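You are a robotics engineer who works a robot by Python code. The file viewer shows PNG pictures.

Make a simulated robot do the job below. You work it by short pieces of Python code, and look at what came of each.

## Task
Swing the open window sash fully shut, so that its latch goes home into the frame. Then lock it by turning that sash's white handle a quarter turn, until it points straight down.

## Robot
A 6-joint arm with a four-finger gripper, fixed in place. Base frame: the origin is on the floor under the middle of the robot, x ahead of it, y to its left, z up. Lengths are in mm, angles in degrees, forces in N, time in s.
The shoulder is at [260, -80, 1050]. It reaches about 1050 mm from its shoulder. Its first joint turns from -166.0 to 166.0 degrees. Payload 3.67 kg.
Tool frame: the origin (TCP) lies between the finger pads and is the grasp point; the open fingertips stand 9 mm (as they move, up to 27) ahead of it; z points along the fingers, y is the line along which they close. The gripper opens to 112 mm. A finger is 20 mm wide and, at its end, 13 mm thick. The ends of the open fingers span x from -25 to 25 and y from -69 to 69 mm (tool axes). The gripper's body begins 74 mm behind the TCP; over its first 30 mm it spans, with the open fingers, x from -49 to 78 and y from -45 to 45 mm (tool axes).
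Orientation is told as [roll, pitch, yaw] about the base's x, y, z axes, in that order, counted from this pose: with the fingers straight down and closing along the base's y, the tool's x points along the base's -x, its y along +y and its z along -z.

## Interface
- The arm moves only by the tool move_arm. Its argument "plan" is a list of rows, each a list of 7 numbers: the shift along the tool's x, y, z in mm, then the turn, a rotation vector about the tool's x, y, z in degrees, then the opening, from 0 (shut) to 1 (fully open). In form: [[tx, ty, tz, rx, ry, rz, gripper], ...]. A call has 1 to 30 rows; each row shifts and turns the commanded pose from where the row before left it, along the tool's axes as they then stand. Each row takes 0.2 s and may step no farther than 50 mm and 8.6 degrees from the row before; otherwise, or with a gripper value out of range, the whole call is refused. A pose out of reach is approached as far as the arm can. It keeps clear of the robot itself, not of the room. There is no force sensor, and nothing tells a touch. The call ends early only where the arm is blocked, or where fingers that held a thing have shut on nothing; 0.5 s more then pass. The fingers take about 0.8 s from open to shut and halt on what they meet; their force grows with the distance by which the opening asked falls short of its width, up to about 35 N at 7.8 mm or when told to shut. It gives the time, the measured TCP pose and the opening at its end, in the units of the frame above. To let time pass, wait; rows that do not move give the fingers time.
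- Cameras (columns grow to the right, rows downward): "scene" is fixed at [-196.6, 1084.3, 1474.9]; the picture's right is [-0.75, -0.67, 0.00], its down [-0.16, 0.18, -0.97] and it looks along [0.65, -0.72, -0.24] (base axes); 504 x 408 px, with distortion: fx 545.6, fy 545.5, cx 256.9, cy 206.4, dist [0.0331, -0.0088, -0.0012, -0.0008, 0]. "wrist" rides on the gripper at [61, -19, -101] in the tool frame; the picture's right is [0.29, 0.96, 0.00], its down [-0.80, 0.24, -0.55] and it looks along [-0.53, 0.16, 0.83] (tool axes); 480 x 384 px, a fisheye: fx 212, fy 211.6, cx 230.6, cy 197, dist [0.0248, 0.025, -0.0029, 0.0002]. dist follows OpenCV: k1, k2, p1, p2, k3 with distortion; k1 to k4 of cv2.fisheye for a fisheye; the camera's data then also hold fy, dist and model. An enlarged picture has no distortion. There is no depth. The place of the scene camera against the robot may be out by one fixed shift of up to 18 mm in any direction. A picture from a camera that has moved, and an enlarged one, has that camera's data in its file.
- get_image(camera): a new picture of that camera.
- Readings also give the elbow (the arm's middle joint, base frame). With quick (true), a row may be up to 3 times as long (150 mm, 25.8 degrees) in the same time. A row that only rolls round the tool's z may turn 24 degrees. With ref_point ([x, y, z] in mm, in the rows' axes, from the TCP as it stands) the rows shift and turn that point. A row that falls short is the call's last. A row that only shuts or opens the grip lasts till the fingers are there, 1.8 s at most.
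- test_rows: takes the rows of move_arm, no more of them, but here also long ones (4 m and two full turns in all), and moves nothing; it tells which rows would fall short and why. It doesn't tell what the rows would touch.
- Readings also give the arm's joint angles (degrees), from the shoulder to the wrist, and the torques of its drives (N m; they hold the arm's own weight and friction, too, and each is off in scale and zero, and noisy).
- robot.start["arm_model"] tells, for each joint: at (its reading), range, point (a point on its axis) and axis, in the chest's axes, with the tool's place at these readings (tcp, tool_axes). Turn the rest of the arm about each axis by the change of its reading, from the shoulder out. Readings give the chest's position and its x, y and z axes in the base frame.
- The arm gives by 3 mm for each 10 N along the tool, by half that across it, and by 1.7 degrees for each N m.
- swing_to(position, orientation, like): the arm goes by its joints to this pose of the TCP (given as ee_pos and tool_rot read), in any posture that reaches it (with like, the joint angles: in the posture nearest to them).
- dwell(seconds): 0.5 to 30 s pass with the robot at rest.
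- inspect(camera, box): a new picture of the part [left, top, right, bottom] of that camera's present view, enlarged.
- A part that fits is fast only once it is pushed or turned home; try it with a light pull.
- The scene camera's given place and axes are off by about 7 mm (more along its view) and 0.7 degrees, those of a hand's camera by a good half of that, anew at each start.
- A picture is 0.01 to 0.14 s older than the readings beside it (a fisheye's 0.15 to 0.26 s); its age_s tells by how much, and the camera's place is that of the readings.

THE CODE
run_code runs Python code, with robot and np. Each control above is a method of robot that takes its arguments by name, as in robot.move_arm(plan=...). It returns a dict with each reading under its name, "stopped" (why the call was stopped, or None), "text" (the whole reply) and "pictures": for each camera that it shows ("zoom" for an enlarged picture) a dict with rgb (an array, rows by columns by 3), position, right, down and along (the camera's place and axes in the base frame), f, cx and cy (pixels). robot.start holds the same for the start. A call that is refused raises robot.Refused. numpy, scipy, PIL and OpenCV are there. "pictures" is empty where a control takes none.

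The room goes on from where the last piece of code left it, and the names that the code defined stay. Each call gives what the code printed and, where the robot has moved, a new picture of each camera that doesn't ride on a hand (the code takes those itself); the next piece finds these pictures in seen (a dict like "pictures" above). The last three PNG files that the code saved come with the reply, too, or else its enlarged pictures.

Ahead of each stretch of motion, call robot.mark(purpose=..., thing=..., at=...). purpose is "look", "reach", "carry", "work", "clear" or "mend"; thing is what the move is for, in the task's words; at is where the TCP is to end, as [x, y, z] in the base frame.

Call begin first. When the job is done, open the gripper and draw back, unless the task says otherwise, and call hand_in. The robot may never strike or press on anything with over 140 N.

Request:
begin()

```text
The code runs in /workdir/runs/start0.
t: 0.0
ee_pos: [541.9, -34.0, 1277.1]
tool_rot: [0.1, 0.0, 0.0]
width: 111.9
joint angles: [-23.4, -18.9, 0.0, 107.2, 0.1, 91.6, 23.4]
joint torques: [-0.51, -4.43, 1.28, -10.69, -1.19, -0.04, 0.12]
elbow: [170.2, -119.7, 1463.8]
chest position: [261.4, -2.1, 1049.4]
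chest axes: [[1.0, 0.0, -0.0011], [0.0, 1.0, 0.0003], [0.0011, -0.0003, 1.0]]
at 0 s; pictures: scene
```

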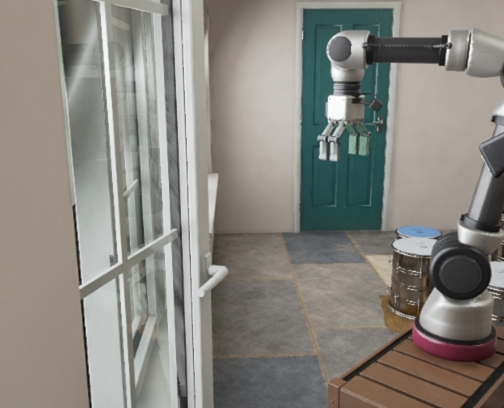

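```python
from PIL import Image
import json
s=robot.start
for k,v in s.items():
    if k not in('pictures',): print(k,':',v)
def save(p,name,scale=2):
    im=Image.fromarray(np.asarray(p['rgb']).astype('uint8'))
    if scale!=1: im=im.resize((int(im.width*scale),int(im.height*scale)),Image.LANCZOS)
    im.save(name)
w=robot.get_image(camera='wrist')
pw=w['pictures']['wrist']
print({k:v for k,v in pw.items() if k!='rgb'})
save(pw,'w0.png')
ps=robot.get_image(camera='scene')['pictures']['scene']
print({k:v for k,v in ps.items() if k!='rgb'})
save(ps,'s0.png')
```

```text
stopped : None
text : t: 0.0
ee_pos: [541.9, -34.0, 1277.1]
tool_rot: [0.1, 0.0, 0.0]
width: 111.9
joint angles: [-23.4, -18.9, 0.0, 107.2, 0.1, 91.6, 23.4]
joint torques: [-0.51, -4.43, 1.28, -10.69, -1.19, -0.04, 0.12]
elbow: [170.2, -119.7, 1463.8]
chest position: [261.4, -2.1, 1049.4]
chest axes: [[1.0, 0.0, -0.0011], [0.0, 1.0, 0.0003], [0.0011, -0.0003, 1.0]]
t : 0.0
ee_pos : [541.9, -34.0, 1277.1]
tool_rot : [0.1, 0.0, 0.0]
width : 111.9
joint angles : [-23.4, -18.9, 0.0, 107.2, 0.1, 91.6, 23.4]
joint torques : [-0.51, -4.43, 1.28, -10.69, -1.19, -0.04, 0.12]
elbow : [170.2, -119.7, 1463.8]
chest position : [261.4, -2.1, 1049.4]
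chest axes : [[1.0, 0.0, -0.0011], [0.0, 1.0, 0.0003], [0.0011, -0.0003, 1.0]]
arm_model : {'at': [-23.42, -18.87, 0.0, 107.18, 0.07, 91.58, 23.4], 'range': [[-164.0, 164.0], [-84.0, 118.0], [0.0, 0.0], [2.0, 147.0], [-164.0, 164.0], [-115.0, 115.0], [-172.0, 172.0]], 'point': [[-1.0, -79.7, -148.9], [-1.2, -79.6, 1.1], [-39.1, -96.0, 121.4], [-92.8, -119.0, 415.2], [16.5, -71.6, 458.9], [278.4, -33.3, 466.6], [278.6, -33.2, 396.6]], 'axis': [[0.0011, -0.0003, -1.0], [-0.3975, 0.9176, -0.0008], [0.0, 0.0, 0.0], [-0.3975, 0.9176, -0.0008], [0.9172, 0.3973, 0.0305], [-0.3975, 0.9176, 0.0004], [0.0025, 0.0015, -1.0]], 'slides': [False, False, False, False, False, False, False], 'tcp': [279.0, -33.0, 230.1], 'tool_axes': [[-1.0, -0.0004, -0.0025], [-0.0004, 1.0, 0.0015], [0.0025, 0.0015, -1.0]]}
{'position': array([ 480.1,  -52.3, 1378.3]), 'right': array([-0.2883,  0.9576,  0.0035]), 'down': array([0.7984, 0.2384, 0.553 ]), 'along': array([ 0.5286,  0.1622, -0.8332]), 'f': 212.0, 'cx': 230.6, 'cy': 197.0, 'fy': 211.6, 'dist': array([ 0.0248,  0.025 , -0.0029,  0.0002]), 'model': 'fisheye', 'age_s': 0.181}
{'position': array([-196.6, 1084.3, 1474.9]), 'right': array([-0.7452, -0.6668,  0.    ]), 'down': array([-0.1604,  0.1792, -0.9706]), 'along': array([ 0.6473, -0.7233, -0.2405]), 'f': 545.6, 'cx': 256.9, 'cy': 206.4, 'fy': 545.5, 'dist': array([ 0.0331, -0.0088, -0.0012, -0.0008,  0.    ]), 'model': 'radial', 'age_s': 0.031}
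at 0 s; pictures: w0.png, s0.png
```

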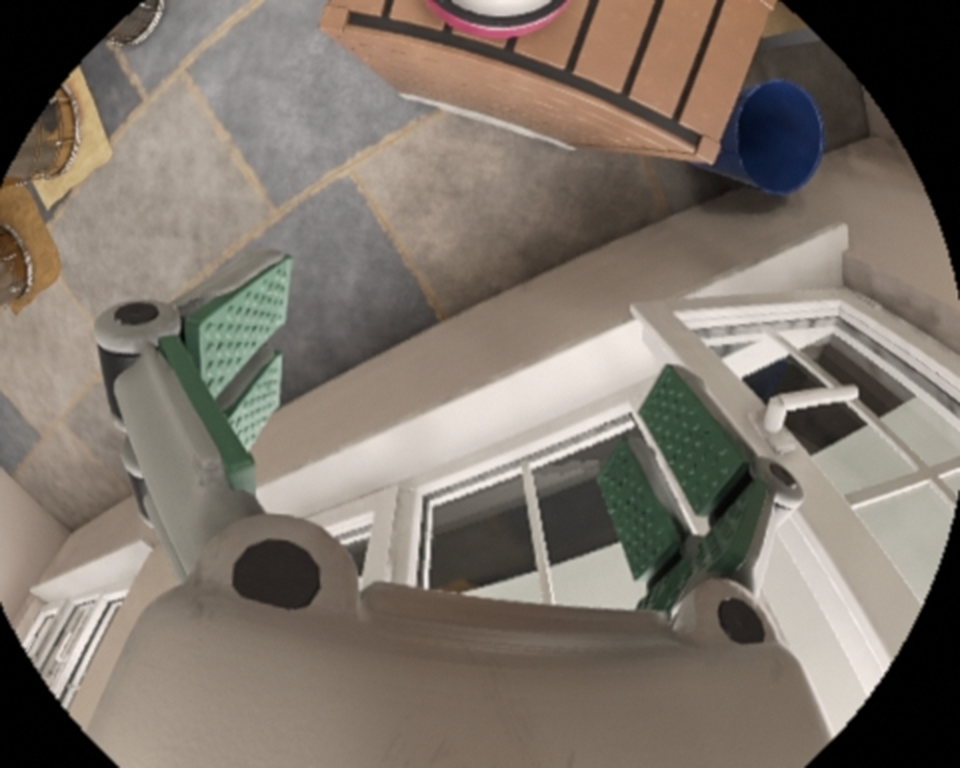

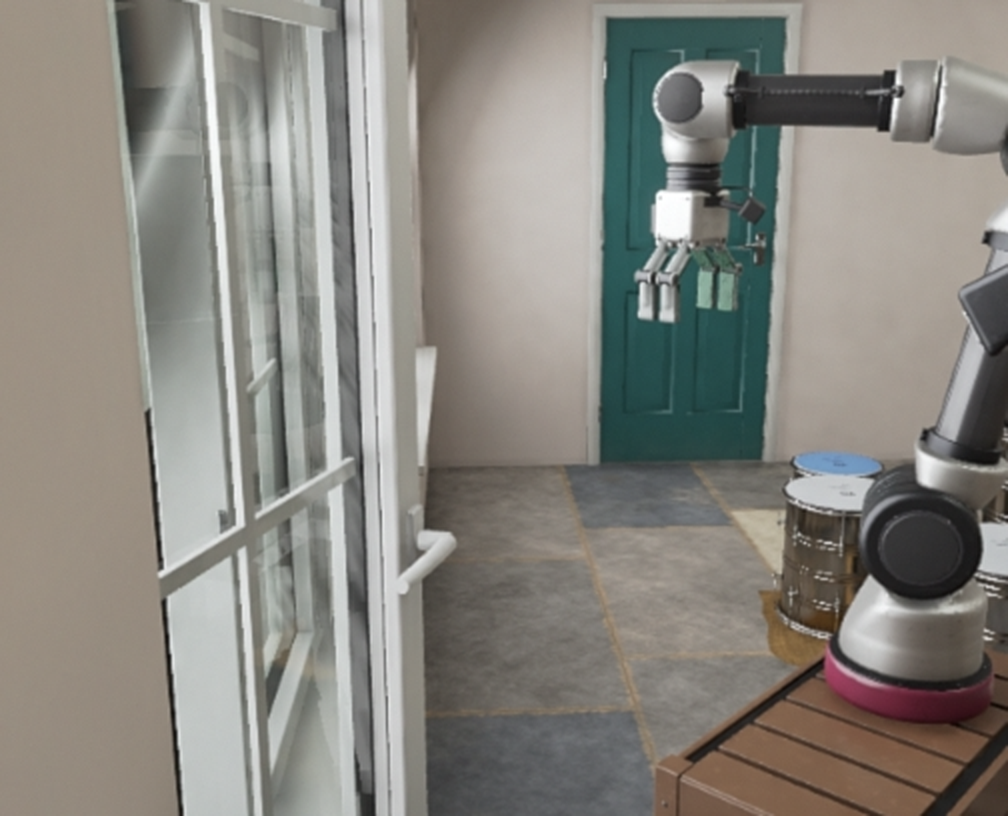

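```python
import cv2
z1=robot.inspect(camera='scene',box=[170,230,260,320])['pictures']['zoom']
print({k:v for k,v in z1.items() if k!='rgb'},z1['rgb'].shape)
save(z1,'z1.png',1.5)
z2=robot.inspect(camera='wrist',box=[350,160,450,260])['pictures']['zoom']
print({k:v for k,v in z2.items() if k!='rgb'},z2['rgb'].shape)
save(z2,'z2.png',1.5)
z3=robot.inspect(camera='wrist',box=[290,80,480,270])['pictures']['zoom']
print({k:v for k,v in z3.items() if k!='rgb'},z3['rgb'].shape)
save(z3,'z3.png',1.5)
```

```text
{'position': array([-196.6, 1084.3, 1474.9]), 'right': array([-0.7452, -0.6668,  0.    ]), 'down': array([-0.1604,  0.1792, -0.9706]), 'along': array([ 0.6473, -0.7233, -0.2405]), 'f': 2478.8, 'cx': 441.9, 'cy': -107.5, 'age_s': 0.031} (408, 504, 3)
{'position': array([ 480.1,  -52.3, 1378.3]), 'right': array([-0.2883,  0.9576,  0.0035]), 'down': array([0.7984, 0.2384, 0.553 ]), 'along': array([ 0.5286,  0.1622, -0.8332]), 'f': 500.7, 'cx': -312.7, 'cy': 191.1, 'age_s': 0.181} (480, 480, 3)
{'position': array([ 480.1,  -52.3, 1378.3]), 'right': array([-0.2883,  0.9576,  0.0035]), 'down': array([0.7984, 0.2384, 0.553 ]), 'along': array([ 0.5286,  0.1622, -0.8332]), 'f': 111.9, 'cx': 239.8, 'cy': 239.8, 'age_s': 0.181} (480, 480, 3)
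at 0 s; pictures: z1.png, z2.png, z3.png
```

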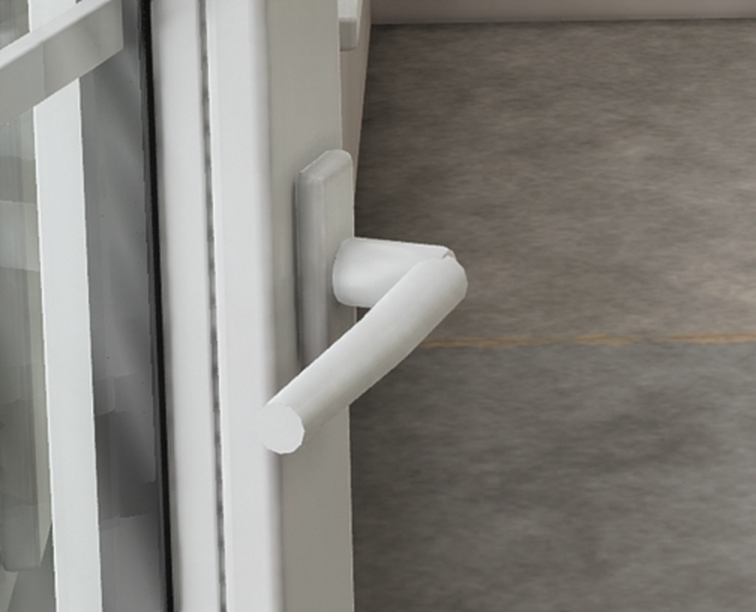

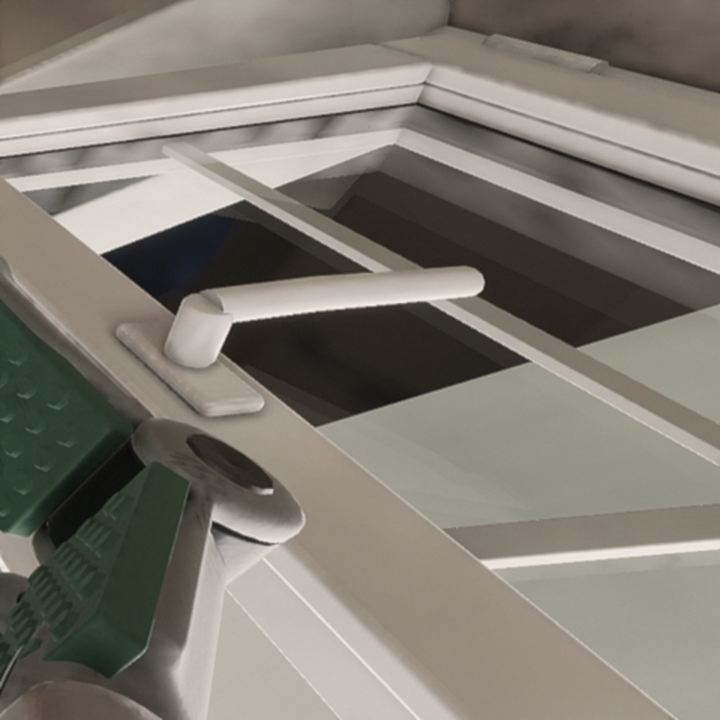

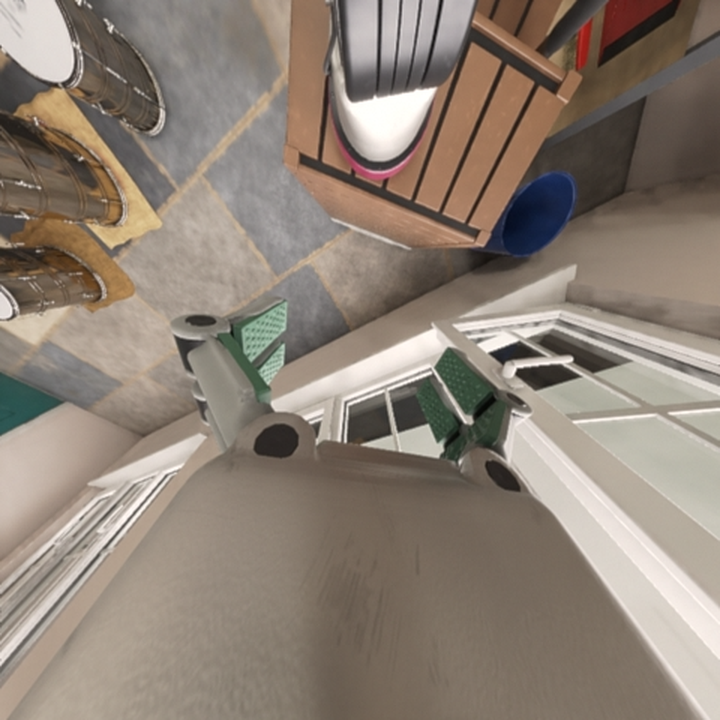

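```python
from scipy.spatial.transform import Rotation as Rot
np.set_printoptions(precision=2,suppress=True,linewidth=150)
def ray(p,u,v,sc=1):
    u=(u+.5)/sc-.5; v=(v+.5)/sc-.5
    K=np.array([[p['f'],0,p['cx']],[0,p.get('fy',p['f']),p['cy']],[0,0,1.]])
    pt=np.array([[[u,v]]],float)
    m=p.get('model')
    if m=='fisheye': x,y=cv2.fisheye.undistortPoints(pt,K,np.array(p['dist'],float))[0,0]
    elif m=='radial': x,y=cv2.undistortPoints(pt,K,np.array(p['dist'],float))[0,0]
    else: x,y=(u-K[0,2])/K[0,0],(v-K[1,2])/K[1,1]
    d=x*np.array(p['right'])+y*np.array(p['down'])+np.array(p['along'])
    return np.array(p['position'],float),d/np.linalg.norm(d)
def proj(p,P,sc=1):
    P=np.atleast_2d(np.array(P,float))-np.array(p['position'])
    C=np.stack([P@np.array(p['right']),P@np.array(p['down']),P@np.array(p['along'])],1)
    f=p['f'];fy=p.get('fy',f);m=p.get('model')
    if m=='fisheye':
        r=np.hypot(C[:,0],C[:,1]);th=np.arctan2(r,C[:,2]);k=p['dist']
        td=th*(1+k[0]*th**2+k[1]*th**4+k[2]*th**6+k[3]*th**8)
        x=td*C[:,0]/np.maximum(r,1e-9);y=td*C[:,1]/np.maximum(r,1e-9)
    else:
        x=C[:,0]/C[:,2];y=C[:,1]/C[:,2]
        if m=='radial':
            k=p['dist'];r2=x*x+y*y;g=1+k[0]*r2+k[1]*r2**2+k[4]*r2**3
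            x,y=x*g+2*k[2]*x*y+k[3]*(r2+2*x*x),y*g+k[2]*(r2+2*y*y)+2*k[3]*x*y
    return (np.stack([f*x+p['cx'],fy*y+p['cy']],1)+.5)*sc-.5
def tri(*rs):
    A=np.zeros((3,3));b=np.zeros(3)
    for o,d in rs:
        M=np.eye(3)-np.outer(d,d);A+=M;b+=M@o
    X=np.linalg.solve(A,b)
    return X,[round(float(np.linalg.norm(np.cross(X-o,d))),1) for o,d in rs]
print('tip',tri(ray(z1,281,428,1.5),ray(z2,479,282,1.5)))
print('elbow',tri(ray(z1,443,277,1.5),ray(z2,208,308,1.5)))
print('neck base',tri(ray(z1,343,271,1.5),ray(z2,190,351,1.5)))
print('rose top',tri(ray(z1,330,165,1.5),ray(z2,236,406,1.5)))
def virt(p,along,f,W,H,up=(0,0,1)):
    a=np.array(along,float);a/=np.linalg.norm(a)
    r=np.cross(a,up);r/=np.linalg.norm(r);d=np.cross(a,r)
    u,v=np.meshgrid(np.arange(W),np.arange(H))
    D=((u-W/2)/f)[...,None]*r+((v-H/2)/f)[...,None]*d+a
    uv=proj(p,D.reshape(-1,3)*100+p['position']).reshape(H,W,2).astype('float32')
    im=cv2.remap(np.asarray(p['rgb']).astype('uint8'),uv[...,0],uv[...,1],cv2.INTER_CUBIC)
    return dict(rgb=im,position=p['position'],right=r,down=d,along=a,f=f,cx=W/2,cy=H/2)
v1=virt(pw,[0,0,-1],300,1100,1100,up=(1,0,0))
save(v1,'v1.png',1)
z4=robot.inspect(camera='wrist',box=[300,100,440,200])['pictures']['zoom']
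print({k:v for k,v in z4.items() if k!='rgb'},z4['rgb'].shape)
save(z4,'z4.png',2)
z5=robot.inspect(camera='wrist',box=[160,150,340,310])['pictures']['zoom']
print({k:v for k,v in z5.items() if k!='rgb'},z5['rgb'].shape)
save(z5,'z5.png',2)
```

```text
tip (array([ 532.  ,  438.73, 1072.46]), [8.4, 8.4])
elbow (array([ 581.9 ,  325.38, 1072.55]), [8.3, 8.3])
neck base (array([ 608.63,  340.68, 1071.15]), [6.7, 6.7])
rose top (array([ 613.83,  340.7 , 1105.71]), [7.6, 7.6])
{'position': array([ 480.1,  -52.3, 1378.3]), 'right': array([-0.29,  0.96,  0.  ]), 'down': array([0.8 , 0.24, 0.55]), 'along': array([ 0.53,  0.16, -0.83]), 'f': 403.6, 'cx': -136.8, 'cy': 378.9, 'age_s': 0.181} (480, 480, 3)
{'position': array([ 480.1,  -52.3, 1378.3]), 'right': array([-0.29,  0.96,  0.  ]), 'down': array([0.8 , 0.24, 0.55]), 'along': array([ 0.53,  0.16, -0.83]), 'f': 480.8, 'cx': 182.0, 'cy': 144.8, 'age_s': 0.181} (480, 480, 3)
at 0 s; pictures: v1.png, z4.png, z5.png
```

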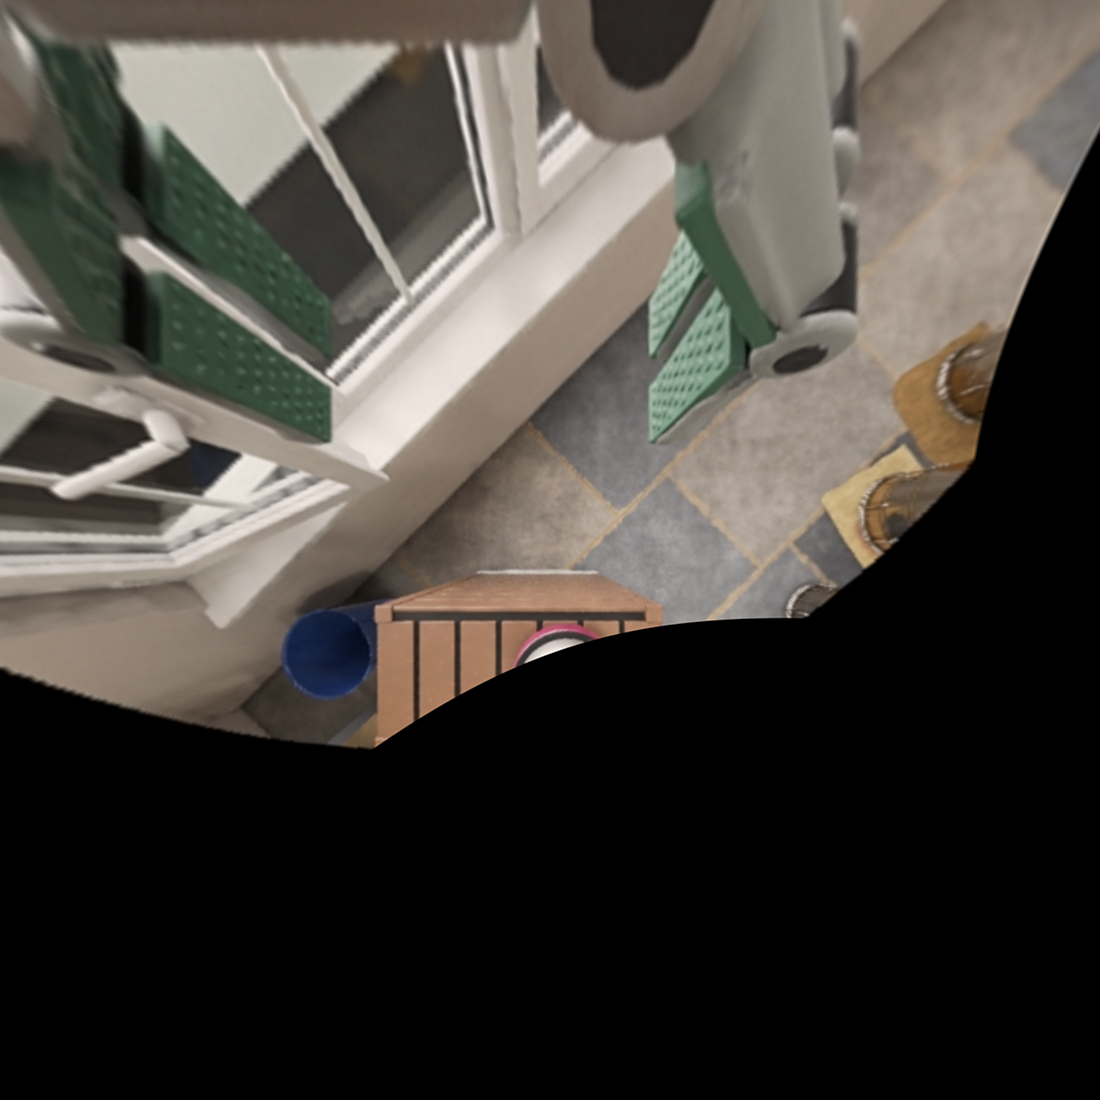

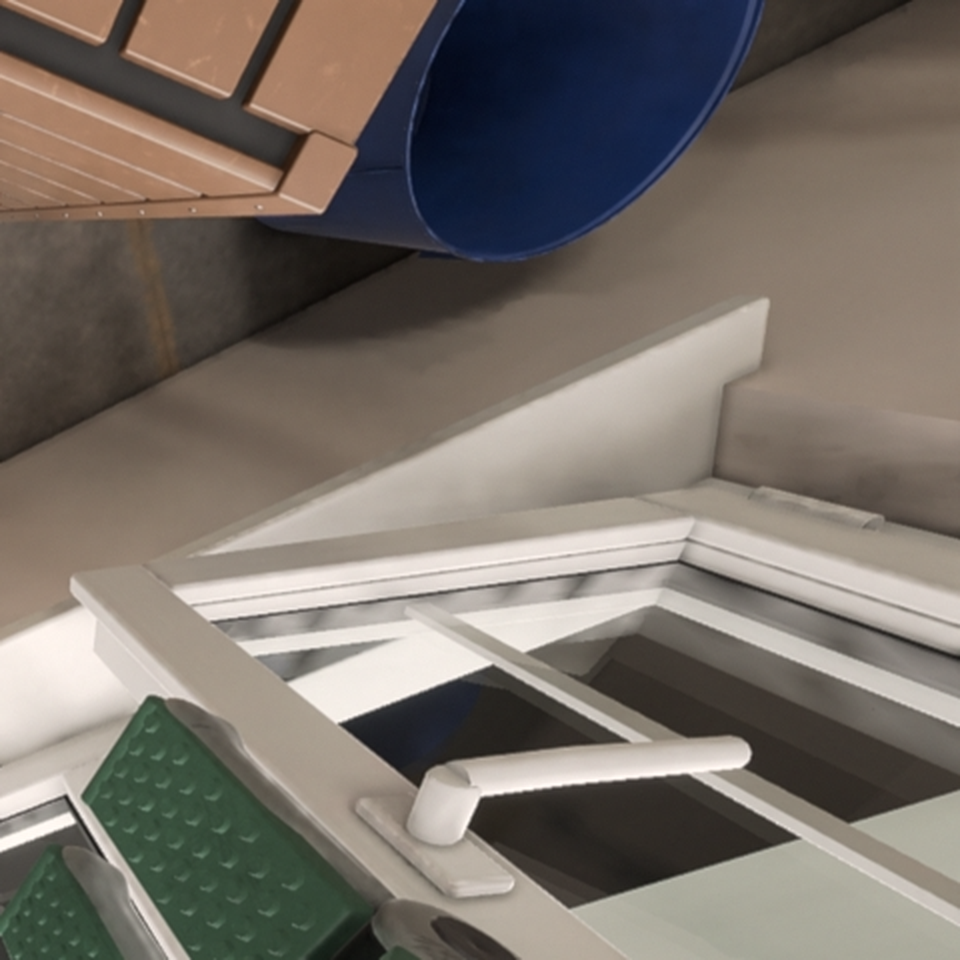

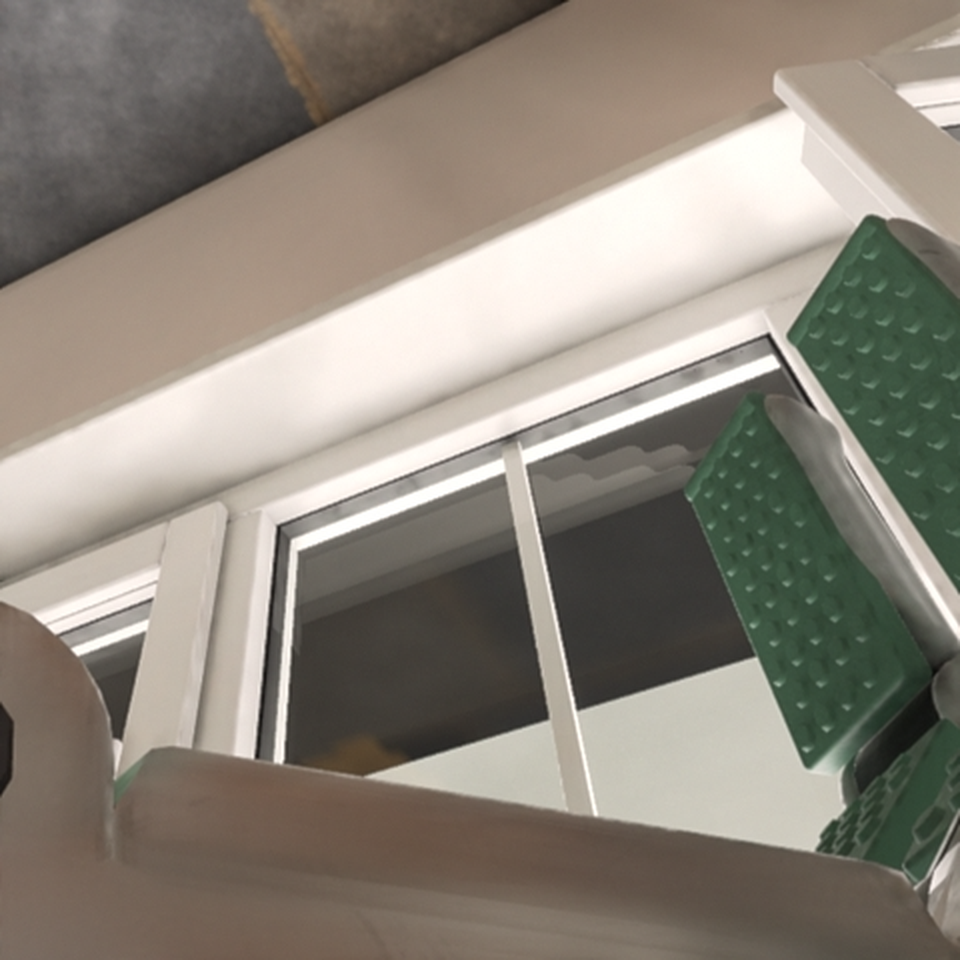

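```python
def onz(r,z):
    o,d=r;return o+d*(z-o[2])/d[2]
def onplane(r,P,n):
    o,d=r;return o+d*((np.array(P)-o)@n)/(d@n)
def heading(p,a,b,sc):
    n=np.cross(ray(p,*a,sc)[1],ray(p,*b,sc)[1]);d=np.cross(n,[0,0,1]);d/=np.linalg.norm(d)
    if d[1]>0:d=-d
    return np.degrees(np.arctan2(d[1],d[0]))
print('wall-floor',heading(z5,(0,289),(566,2),2),heading(z4,(0,462),(415,253),2))
print('floor pts',onz(ray(z5,0,289,2),0),onz(ray(z5,566,2,2),0),onz(ray(z4,0,462,2),0),onz(ray(z4,415,253,2),0),onz(ray(z4,910,2,2),0))
print('sill',heading(z5,(0,459),(785,107),2),heading(z4,(205,553),(765,298),2))
print('glass edge',heading(z5,(277,526),(769,335),2))
print('sash bottom',heading(z4,(72,577),(636,497),2),heading(z4,(215,622),(678,561),2),heading(z4,(175,587),(692,517),2))
print('sash bottom z2',heading(z2,(0,157),(417,103),1.5))
h=np.radians(heading(z4,(215,622),(678,561),2)); u=np.array([np.cos(h),np.sin(h),0]); n=np.array([-u[1],u[0],0])
P=np.array([608.6,340.7,1071])+n*10
for nm,px in dict(free_bot=(72,577),hinge_bot=(712,478),hinge_a=(755,492),hinge_b=(880,521),stile_in=(150,567)).items():
    print(nm,onplane(ray(z4,*px,2),P,n))
z6=robot.inspect(camera='scene',box=[300,80,400,170])['pictures']['zoom']
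save(z6,'z6.png',2)
R0=np.diag([-1.,1,-1])
for x in(-25,25):
  for y in(-69,-56,56,69): print(x,y,proj(z6,np.array(s['ee_pos'])+R0@[x,y,9],2))
z7=robot.inspect(camera='scene',box=[40,0,260,200])['pictures']['zoom']
save(z7,'z7.png',2)
z8=robot.inspect(camera='scene',box=[40,160,260,408])['pictures']['zoom']
save(z8,'z8.png',2)
```

```text
wall-floor -44.96958543180102 -45.17919161778414
floor pts [1531.32 -384.11    0.  ] [796.29 350.13   0.  ] [663.86 478.61   0.  ] [225.91 919.31   0.  ] [-177.22 1322.08    0.  ]
sill -44.97162400629199 -44.4458791049239
glass edge -44.972831600192634
sash bottom -64.60492226327827 -64.86077453308276 -64.86784244629956
sash bottom z2 -65.01838021918638
free_bot [636.18 305.46 718.17]
hinge_bot [413.01 781.04 696.6 ]
hinge_a [415.25 776.25 735.41]
hinge_b [412.73 781.64 812.41]
stile_in [608.94 363.52 719.69]
-25 -69 [[447.39 671.29]]
-25 -56 [[421.84 676.37]]
-25 56 [[186.52 723.2 ]]
-25 69 [[157.31 729.01]]
25 -69 [[600.92 689.09]]
25 -56 [[575.82 694.42]]
25 56 [[344.29 743.57]]
25 69 [[315.5  749.69]]
at 0 s; pictures: z6.png, z7.png, z8.png
```

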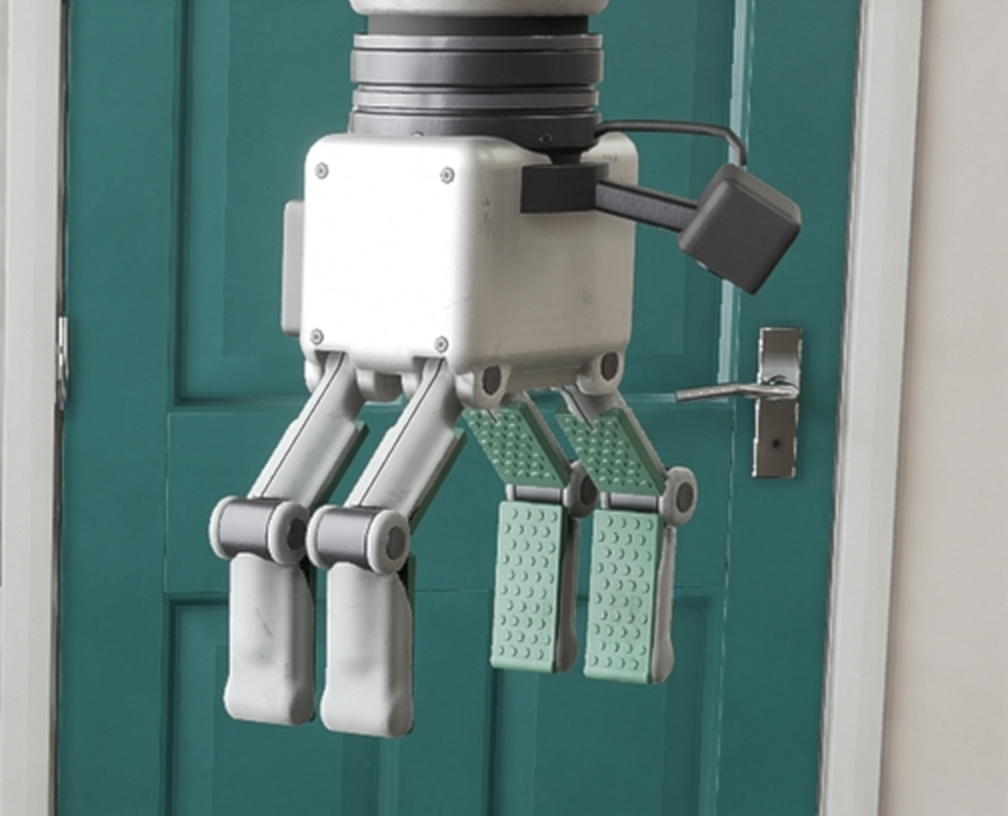

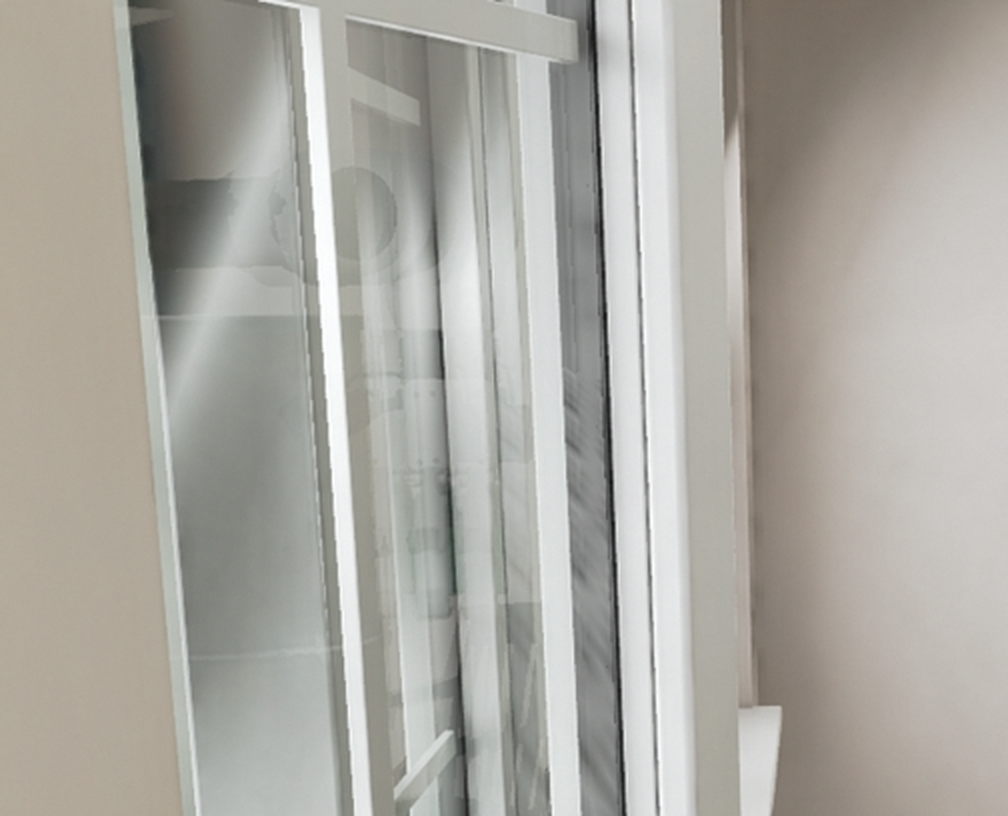

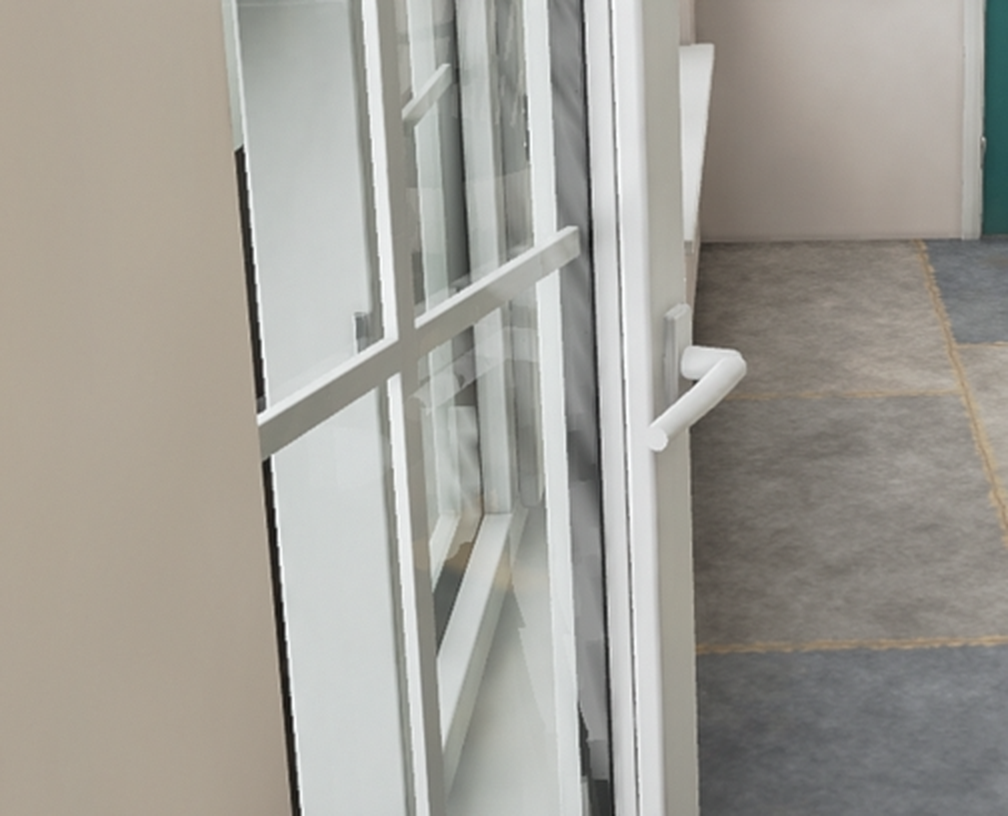

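```python
dist=(np.array(s['ee_pos'])-z6['position'])@z6['along']
k=dist/(z6['f']*2)
shift=-70*k*z6['right']+10*k*z6['down'];print(shift)
def fix(p):
    q=dict(p);q['position']=np.array(p['position'])+shift;return q
Z1=fix(z1)
print('tip',tri(ray(Z1,281,428,1.5),ray(z2,479,282,1.5)))
print('elbow',tri(ray(Z1,443,277,1.5),ray(z2,208,308,1.5)))
nb=tri(ray(Z1,343,271,1.5),ray(z2,190,351,1.5));print('neck base',nb)
print('rose top',tri(ray(Z1,330,165,1.5),ray(z2,236,406,1.5)))
P=nb[0]+n*10
for nm,px in dict(free_bot=(72,577),hinge_bot=(712,478),hinge_a=(755,492),hinge_b=(880,521),stile_in=(150,567)).items():
    print(nm,onplane(ray(z4,*px,2),P,n))
nw=np.array([1,1,0])/2**.5; uw=np.array([1,-1,0])/2**.5
for nm,(pp,px) in dict(sillcorner=(z4,(767,300)),sill_wall=(z4,(760,368)),reveal=(z4,(723,386)),reveal_in=(z4,(712,478)),other_sash=(z5,(222,501)),frame_bot=(z5,(850,235))).items():
    for z in(660,680,700):
        X=onz(ray(pp,*px,2),z);print(nm,X,round(X@nw),round(X@uw))
print('wall',np.array([796.29,350.13,0])@nw)
z9=robot.inspect(camera='wrist',box=[405,130,465,180])['pictures']['zoom']
print({k:v for k,v in z9.items() if k!='rgb'},z9['rgb'].shape)
save(z9,'z9.png',2)
z10=robot.inspect(camera='scene',box=[80,220,160,300])['pictures']['zoom']
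save(z10,'z10.png',2)
```

```text
[13.6  13.03 -2.61]
tip (array([ 537.42,  453.7 , 1068.39]), [2.6, 2.6])
elbow (array([ 589.11,  338.85, 1067.33]), [2.4, 2.4])
neck base (array([ 616.2 ,  354.25, 1065.94]), [1.1, 1.1])
rose top (array([ 621.41,  355.02, 1100.74]), [2.6, 2.6])
free_bot [642.91 320.87 689.73]
hinge_bot [410.12 816.95 667.23]
hinge_a [412.46 811.95 707.71]
hinge_b [409.83 817.57 788.03]
stile_in [614.49 381.43 691.32]
sillcorner [293.91 740.22 660.  ] 731 -316
sillcorner [299.1  718.16 680.  ] 719 -296
sillcorner [304.28 696.09 700.  ] 707 -277
sill_wall [331.72 781.6  660.  ] 787 -318
sill_wall [335.85 758.39 680.  ] 774 -299
sill_wall [339.98 735.17 700.  ] 760 -279
reveal [350.61 765.4  660.  ] 789 -293
reveal [354.21 742.64 680.  ] 776 -275
reveal [357.82 719.87 700.  ] 762 -256
reveal_in [409.4  825.78 660.  ] 873 -294
reveal_in [411.37 801.33 680.  ] 858 -276
reveal_in [413.34 776.88 700.  ] 842 -257
other_sash [1232.68   20.88  660.  ] 886 857
other_sash [1211.72   18.84  680.  ] 870 843
other_sash [1190.77   16.8   700.  ] 854 830
frame_bot [760.8  473.68 660.  ] 873 203
frame_bot [752.98 459.03 680.  ] 857 208
frame_bot [745.17 444.39 700.  ] 841 213
wall 810.6413560878817
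{'position': array([ 480.1,  -52.3, 1378.3]), 'right': array([-0.29,  0.96,  0.  ]), 'down': array([0.8 , 0.24, 0.55]), 'along': array([ 0.53,  0.16, -0.83]), 'f': 610.6, 'cx': -633.2, 'cy': 430.2, 'age_s': 0.181} (480, 480, 3)
at 0 s; pictures: z9.png, z10.png
```

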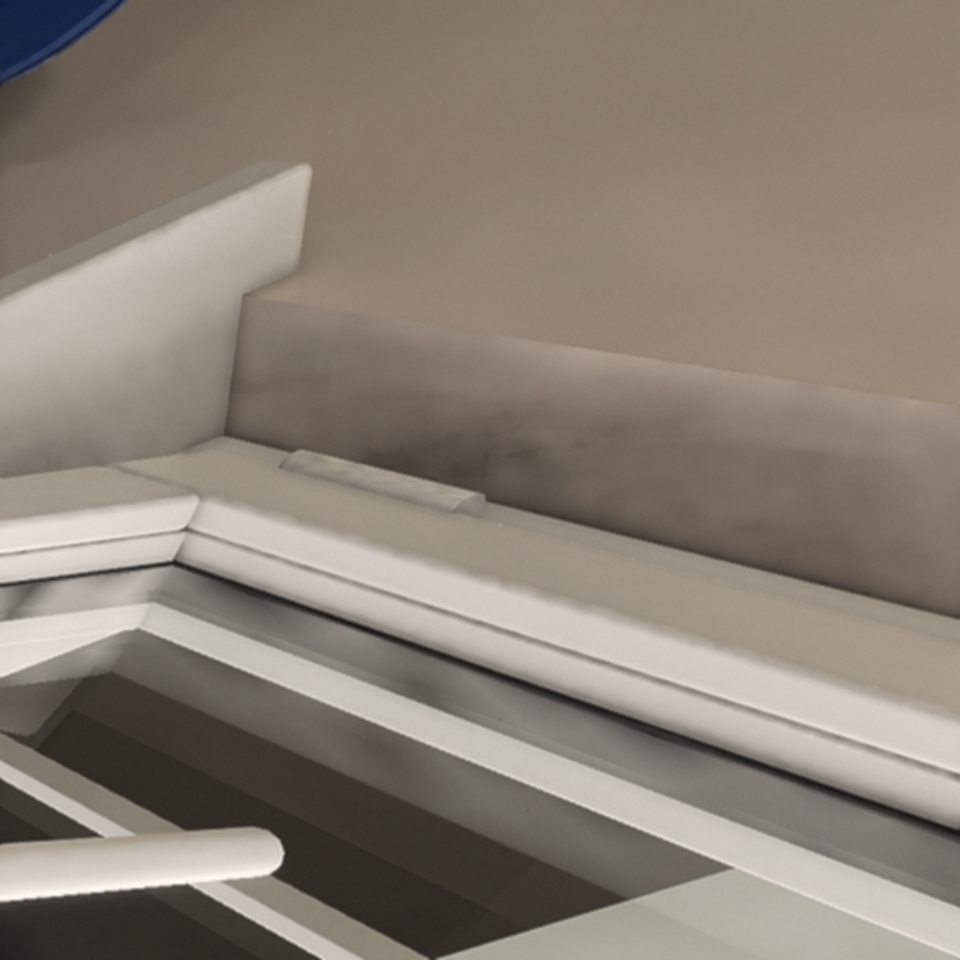

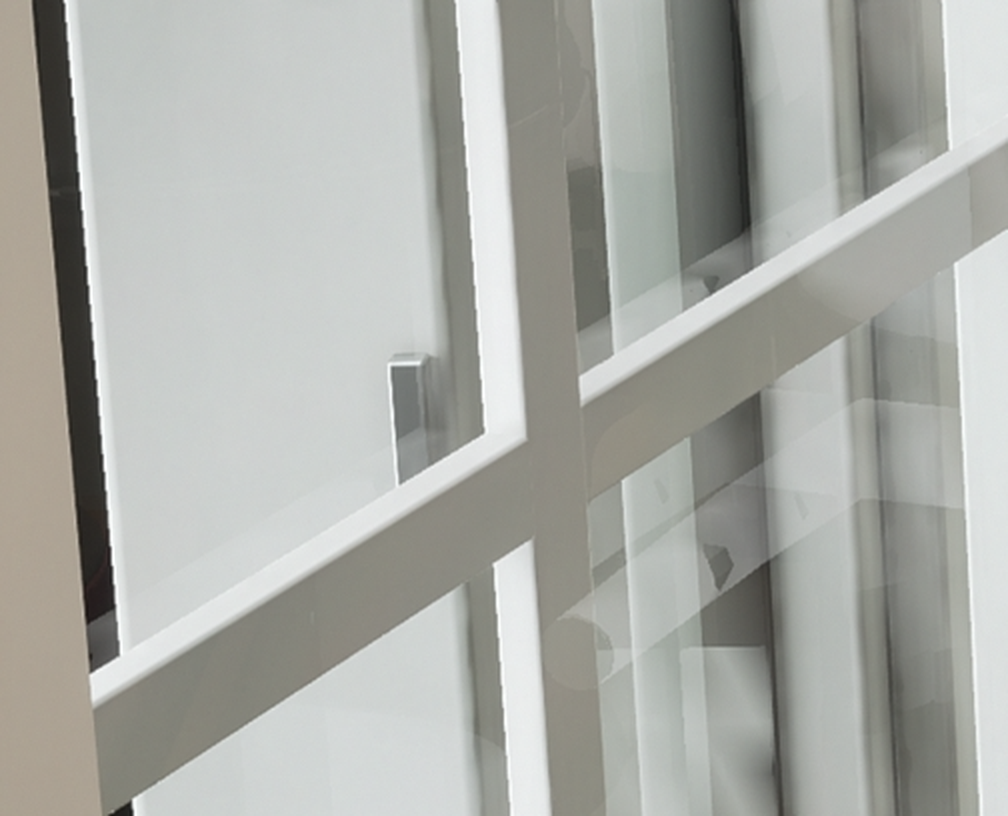

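```python
from scipy.optimize import least_squares
am=s['arm_model'];CP=np.array(s['chest position']);CA=np.array(s['chest axes']).T
def fk(q,pts=False):
    R=np.eye(3);t=np.zeros(3);P=[];AX=[]
    for i in range(7):
        a=np.array(am['axis'][i]);p=np.array(am['point'][i])
        P.append(CP+CA@(R@p+t));AX.append(CA@R@a)
        if np.linalg.norm(a)<.5: continue
        Ri=Rot.from_rotvec(a/np.linalg.norm(a)*np.radians(q[i]-am['at'][i])).as_matrix()
        t=t+R@(p-Ri@p);R=R@Ri
    X=CP+CA@(R@np.array(am['tcp'])+t);RR=CA@R@np.array(am['tool_axes']).T
    return (X,RR,np.array(P),np.array(AX)) if pts else (X,RR)
idx=[0,1,3,4,5,6]
def ik(X,R,q0):
    def f(v):
        q=np.zeros(7);q[idx]=v;x,r=fk(q)
        return np.r_[x-X,300*Rot.from_matrix(r@R.T).as_rotvec()]
    o=least_squares(f,np.array(q0)[idx]);q=np.zeros(7);q[idx]=o.x;return q,o.cost
def rpy2R(r): return Rot.from_euler('xyz',r,degrees=True).as_matrix()@R0
def R2rpy(R): return Rot.from_matrix(R@R0.T).as_euler('xyz',degrees=True)
def interp(A,B,N):
    rv=Rot.from_matrix(A[1].T@B[1]).as_rotvec()
    return [(A[0]+(B[0]-A[0])*k/N,A[1]@Rot.from_rotvec(rv*k/N).as_matrix()) for k in range(1,N+1)]
def about(A,C,ax,deg):
    Q=Rot.from_rotvec(np.array(ax,float)*np.radians(deg)).as_matrix();return (C+Q@(A[0]-C),Q@A[1])
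def rows(A,path,g):
    out=[];g=np.broadcast_to(g,len(path))
    for B,gg in zip(path,g):
        out.append([float(x) for x in np.r_[A[1].T@(B[0]-A[0]),np.degrees(Rot.from_matrix(A[1].T@B[1]).as_rotvec()),gg]]);A=B
    return out
S=(np.array(s['ee_pos']),rpy2R(s['tool_rot']))
E=np.array([589.,339,1067]);H=np.array([408,810,1067.])
for nm,sg in(('A',-1),('B',1)):
    Rg=np.stack([sg*u,np.cross(n,sg*u),n],1)
    G=(E-62*u-5*n,Rg);PG=(G[0]-80*n,Rg)
    p1=interp(S,PG,20);p2=interp(PG,G,2);p3=[about(G,H,[0,0,1],a) for a in(10,20)]
    E2=about((E,Rg),H,[0,0,1],20)[0];p4=[about(p3[-1],E2,nw,-a) for a in(30,60,90)]
    q=np.array(s['joint angles']);print(nm,R2rpy(Rg),np.degrees(Rot.from_matrix(S[1].T@Rg).magnitude()))
    for i,B in enumerate(p1+p2+p3+p4):
        q,c=ik(*B,q)
        if i%2 or i>19:print(i,B[0],q,round(c,2))
    print(robot.test_rows(plan=rows(S,p1+p2+p3+p4,1))['text'])
```

```text
A [ 90.     0.   -64.86] 106.63938012365209
1 [ 536.28    5.3  1256.09] [-27.57 -22.55   0.   112.97   4.46  81.21  32.27] 0.0
3 [ 530.66   44.6  1235.08] [-33.39 -26.59   0.   119.76   6.55  69.09  42.19] 0.0
5 [ 525.04   83.91 1214.07] [-41.77 -30.39   0.   127.73   4.71  54.81  55.45] 0.0
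7 [ 519.43  123.21 1193.06] [-52.87 -33.3    0.   137.36  -5.54  38.75  76.96] 0.0
9 [ 513.81  162.51 1172.05] [-61.98 -33.77   0.   149.34 -34.66  22.91 115.85] 0.0
11 [ 508.19  201.81 1151.04] [ -45.49  -29.79    0.    157.21 -124.76    4.77  201.4 ] 4.83
13 [ 502.57  241.11 1130.03] [ -52.55  -20.3     0.    158.77 -148.08   25.88  234.61] 0.0
15 [ 496.95  280.41 1109.02] [ -65.49   -6.44    0.    160.08 -140.44   51.75  243.98] 0.0
17 [ 491.33  319.72 1088.01] [ -75.02    8.51    0.    157.34 -132.45   72.06  254.79] 0.0
19 [ 485.71  359.02 1067.  ] [ -81.72   22.02    0.    151.07 -123.22   86.19  264.22] 0.0
20 [ 521.92  376.01 1067.  ] [ -75.46   23.49    0.    147.36 -129.32   84.16  262.93] 0.0
21 [ 558.13  393.   1067.  ] [ -70.16   25.19    0.    143.11 -134.37   81.75  261.67] 0.0
22 [ 628.26  425.41 1067.  ] [ -55.8    27.67    0.    135.3  -158.48   74.08  263.84] 0.0
23 [ 691.7  469.5 1067. ] [ -46.89   32.24    0.    122.14 -178.05   64.39  269.17] 0.0
24 [ 697.57  463.63 1036.01] [ -45.87   35.98    0.    122.19 -179.19   68.09  239.71] 0.0
25 [ 713.62  447.58 1013.32] [ -43.06   38.72    0.    121.96 -182.13   70.56  210.71] 0.0
26 [ 735.53  425.67 1005.01] [ -39.25   39.72    0.    121.52 -186.07   71.18  181.96] 0.0
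would fall short: row 10, 11, 12, 13, 14, 15, 16, 17, 18, 19, 20, 21, 22, 23, 24, 25, 26, 27 (row 10: joint 3 at its end (1 is at the shoulder); short by 8.0 mm and 2.0 degrees; another posture of the arm reaches the last pose)
B [-90.     0.   115.14] 135.47230626690902
1 [ 536.28    5.3  1256.09] [-39.17 -22.57   0.   115.62  -9.51  82.96  31.25] 0.0
3 [ 530.66   44.6  1235.08] [-54.27 -24.39   0.   123.6  -20.62  77.06  40.61] 0.0
5 [ 525.04   83.91 1214.07] [-66.98 -23.82   0.   130.91 -32.15  73.27  49.71] 0.0
7 [ 519.43  123.21 1193.06] [-76.48 -20.97   0.   137.33 -43.69  70.68  57.68] 0.0
9 [ 513.81  162.51 1172.05] [-82.82 -16.23   0.   142.75 -55.6   68.88  64.79] 0.0
11 [ 508.19  201.81 1151.04] [-86.38 -10.     0.   147.1  -68.38  68.16  71.47] 0.0
13 [ 502.57  241.11 1130.03] [-87.61  -2.69   0.   150.21 -82.1   69.27  77.66] 0.0
15 [ 496.95  280.41 1109.02] [-86.99   5.37   0.   151.93 -96.16  72.84  82.57] 0.0
17 [ 491.33  319.72 1088.01] [ -84.94   13.76    0.    152.22 -109.88   78.79   85.07] 0.0
19 [ 485.71  359.02 1067.  ] [ -81.72   22.04    0.    151.07 -123.22   86.2    84.23] 0.0
20 [ 521.92  376.01 1067.  ] [ -75.46   23.51    0.    147.35 -129.32   84.17   82.94] 0.0
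21 [ 558.13  393.   1067.  ] [ -70.16   25.21    0.    143.1  -134.37   81.76   81.68] 0.0
22 [ 628.26  425.41 1067.  ] [ -55.8    27.69    0.    135.3  -158.47   74.1    83.84] 0.0
23 [ 691.7  469.5 1067. ] [ -46.9    32.26    0.    122.14 -178.05   64.4    89.17] 0.0
24 [ 697.57  463.63 1036.01] [ -45.86   35.99    0.    122.19 -179.2    68.1    59.71] 0.0
25 [ 713.62  447.58 1013.32] [ -43.05   38.73    0.    121.96 -182.13   70.57   30.72] 0.0
26 [ 735.53  425.67 1005.01] [ -39.24   39.72    0.    121.51 -186.09   71.19    1.97] 0.0
would fall short: row 13, 14, 15, 16, 17, 18, 19, 20, 21, 22, 23, 24, 25, 26, 27 (row 13: joint 3 at its end (1 is at the shoulder); short by 22.0 mm and 7.0 degrees; no clear posture reaches the last pose from here; it does with the tool turned by [0.0, 0.0, 15.0] degrees about the base axes)
at 0 s; pictures: scene
```

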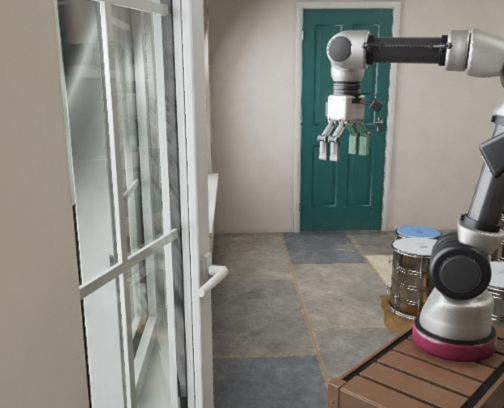

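```python
Rg=np.stack([-u,np.cross(n,-u),n],1)
G=(E-65*u-5*n,Rg)
q0=np.array(s['joint angles'])
for back,left,up,pitch in[(80,0,0,0),(80,40,0,0),(85,35,20,10),(90,40,30,15),(70,30,0,0)]:
    Rp=Rot.from_rotvec(-u*np.radians(pitch)).as_matrix()@Rg
    PG=(G[0]-back*n-left*u+[0,0,up],Rp)
    q,c=ik(*PG,[-80,22,0,147,57,-86,84]);print(back,left,up,pitch,PG[0],Rp[:,2],q,c<1e-3)
PG=(G[0]-80*n-42*u,Rg);qp,c=ik(*PG,[-80,22,0,147,57,-86,84]);print(qp)
Pf=np.array([625,358.5,0])
for t in np.linspace(0,1,11):
    x,r,Pj,_=fk(q0+(qp-q0)*t,True)
    cs=np.array([x+r@[a,b,c] for a in(-25,25) for b in(-69,69) for c in(9,)])
    d=PG[0]-S[0];d/=np.linalg.norm(d)
    print(round(t,1),x,r[:,2],'sash dist',round(((Pf-cs)@n).min()),'wall',round(810-(cs@nw).max()),'off line',round(np.linalg.norm(np.cross(x-S[0],d))))
q=qp
p3=[about(G,H,[0,0,1],a) for a in(10,20)]
E2=about((E,Rg),H,[0,0,1],20)[0];p4=[about(p3[-1],E2,nw,-a) for a in(30,60,90)]
for B in [G]+p3+p4:
    q,c=ik(*B,q);print(B[0],q)
print('table corner',tri(ray(fix(ps),665,762,2),ray(z4,322,208,2)))
```

```text
80 0 0 0 [ 484.44  361.73 1067.  ] [0.91 0.42 0.  ] [-92.42  24.34   0.   131.6   69.08 -80.93  67.61] True
80 40 0 0 [ 467.45  397.94 1067.  ] [0.91 0.42 0.  ] [-94.35  26.64   0.   125.59  71.44 -80.48  63.79] True
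85 35 20 10 [ 465.04  391.29 1087.  ] [ 0.89  0.42 -0.17] [-93.04  17.56   0.   124.81  78.4  -68.66  52.6 ] True
90 40 30 15 [ 458.39  393.7  1097.  ] [ 0.87  0.41 -0.26] [-92.4   14.09   0.   122.75  83.91 -63.63  45.23] True
70 30 0 0 [ 480.75  393.14 1067.  ] [0.91 0.42 0.  ] [-92.66  26.33   0.   126.49  69.79 -79.93  64.61] True
[-94.44  26.76   0.   125.29  71.54 -80.46  63.6 ]
0.0 [ 540.38  -35.26 1279.16] [ 0.  0. -1.] sash dist 192 wall 386 off line 2
0.1 [ 587.19   64.77 1241.4 ] [ 0.1   0.2  -0.97] sash dist 109 wall 283 off line 62
0.2 [ 611.34  166.72 1212.01] [ 0.17  0.39 -0.9 ] sash dist 45 wall 197 off line 105
0.3 [ 617.98  260.63 1188.68] [ 0.23  0.56 -0.8 ] sash dist 0 wall 129 off line 131
0.4 [ 612.77  339.71 1168.03] [ 0.29  0.67 -0.68] sash dist -29 wall 81 off line 145
0.5 [ 600.14  399.91 1147.07] [ 0.38  0.73 -0.57] sash dist -42 wall 52 off line 146
0.6 [ 582.67  439.17 1124.51] [ 0.48  0.74 -0.46] sash dist -41 wall 43 off line 135
0.7 [ 561.26  456.96 1101.47] [ 0.6   0.71 -0.37] sash dist -25 wall 54 off line 114
0.8 [ 535.62  454.28 1081.3 ] [ 0.72  0.63 -0.27] sash dist 7 wall 81 off line 83
0.9 [ 504.67  433.8  1068.51] [ 0.83  0.53 -0.15] sash dist 54 wall 122 off line 45
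1.0 [ 466.6   399.76 1067.  ] [ 0.91  0.42 -0.  ] sash dist 117 wall 180 off line 0
[ 556.86  395.72 1067.  ] [-82.68  27.08   0.   125.43  60.57 -75.65  66.29]
[ 626.54  427.86 1067.  ] [-72.45  28.77   0.   123.76  40.67 -68.47  72.51]
[ 689.58  471.62 1067.  ] [-63.68  32.64   0.   117.61  21.13 -61.93  79.7 ]
[ 695.73  465.46 1034.51] [-62.76  36.51   0.   118.21  19.39 -65.91  51.86]
[ 712.55  448.64 1010.72] [-60.09  39.29   0.   119.18  16.1  -69.11  24.16]
[ 735.53  425.66 1002.01] [-56.3   40.21   0.   120.3   11.97 -70.76  -3.96]
table corner (array([376.13, 249.61, 855.83]), [6.2, 6.2])
at 0 s; pictures: none, as the robot has not moved
```

```python
import itertools
A2=np.array([643,321.]);B2=np.array([410,817.])
def segd(p):
    d=B2-A2;t=np.clip((p-A2)@d/(d@d),0,1);return np.linalg.norm(p-A2-t[:,None]*d,axis=1)*np.where((t>0)&((p-A2)@n[:2]>0),-1,1)
hand=np.array([[a,b,c] for a in(-27,27) for b in(-78,78) for c in(9,-40)]+[[95,-19,-105],[78,45,-74],[-49,45,-74],[-49,-45,-74]])
def evalp(qp,X):
    m=1e9;off=0;L=0;prev=S[0];d=X-S[0];d/=np.linalg.norm(d)
    for t in np.linspace(0,1,15):
        x,r=fk(q0+(qp-q0)*t);cs=x+hand@r.T
        m=min(m,segd(cs[:,:2]).min());off=max(off,np.linalg.norm(np.cross(x-S[0],d)));L+=np.linalg.norm(x-prev);prev=x
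    return m,off,L
res=[]
for back,left,up,pitch,yaw in itertools.product((120,150,180),(-40,20),(0,60),(0,20),(0,20)):
    Rp=Rot.from_rotvec([0,0,np.radians(yaw)]).as_matrix()@Rot.from_rotvec(-u*np.radians(pitch)).as_matrix()@Rg
    X=G[0]-back*n-left*u+[0,0,up]
    q,c=ik(X,Rp,qp)
    if c>1e-3: continue
    res.append((evalp(q,X),(back,left,up,pitch,yaw),q))
for r in sorted(res,key=lambda r:-r[0][0]):
    if r[0][0]>35:print(np.round(r[0]),r[1],r[2].round())
```

```text
[ 97. 109. 535.] (180, -40, 60, 20, 20) [-95. -14.   0. 144.  80. -47.  37.]
[ 84.  91. 505.] (150, -40, 60, 20, 20) [-89. -12.   0. 143.  74. -43.  39.]
[ 80. 121. 589.] (180, 20, 60, 20, 20) [-99.  -6.   0. 137.  82. -50.  37.]
[ 78. 113. 562.] (180, -40, 0, 20, 20) [-98.  -3.   0. 149.  69. -54.  57.]
[ 69. 106. 564.] (150, 20, 60, 20, 20) [-94.  -4.   0. 135.  78. -46.  38.]
[ 68.  76. 482.] (120, -40, 60, 20, 20) [-84.  -9.   0. 141.  69. -39.  42.]
[ 65.  98. 533.] (150, -40, 0, 20, 20) [-93.  -1.   0. 148.  63. -51.  59.]
[ 64. 127. 611.] (180, 20, 0, 20, 20) [-101.    4.    0.  141.   73.  -54.   54.]
[ 59. 161. 624.] (180, -40, 60, 20, 0) [-99.  -4.   0. 135.  96. -65.  37.]
[ 57. 123. 582.] (180, -40, 60, 0, 20) [-104.    1.    0.  153.   62.  -77.   67.]
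[ 55.  92. 544.] (120, 20, 60, 20, 20) [-89.  -2.   0. 134.  74. -43.  40.]
[ 53. 113. 587.] (150, 20, 0, 20, 20) [-96.   5.   0. 140.  69. -52.  55.]
[ 49.  85. 511.] (120, -40, 0, 20, 20) [-87.   1.   0. 146.  58. -48.  61.]
[ 47. 162. 647.] (180, -40, 0, 20, 0) [-100.    5.    0.  139.   91.  -65.   51.]
[ 46. 143. 597.] (150, -40, 60, 20, 0) [-94.  -3.   0. 134.  92. -61.  37.]
[ 43. 139. 627.] (180, 20, 60, 0, 20) [-106.    7.    0.  144.   64.  -76.   64.]
[ 42. 111. 553.] (150, -40, 60, 0, 20) [-98.   2.   0. 152.  55. -75.  69.]
[ 41. 175. 676.] (180, 20, 60, 20, 0) [-102.    3.    0.  127.   98.  -67.   36.]
[ 38. 101. 568.] (120, 20, 0, 20, 20) [-91.   6.   0. 138.  64. -49.  56.]
at 0 s; pictures: none, as the robot has not moved
```

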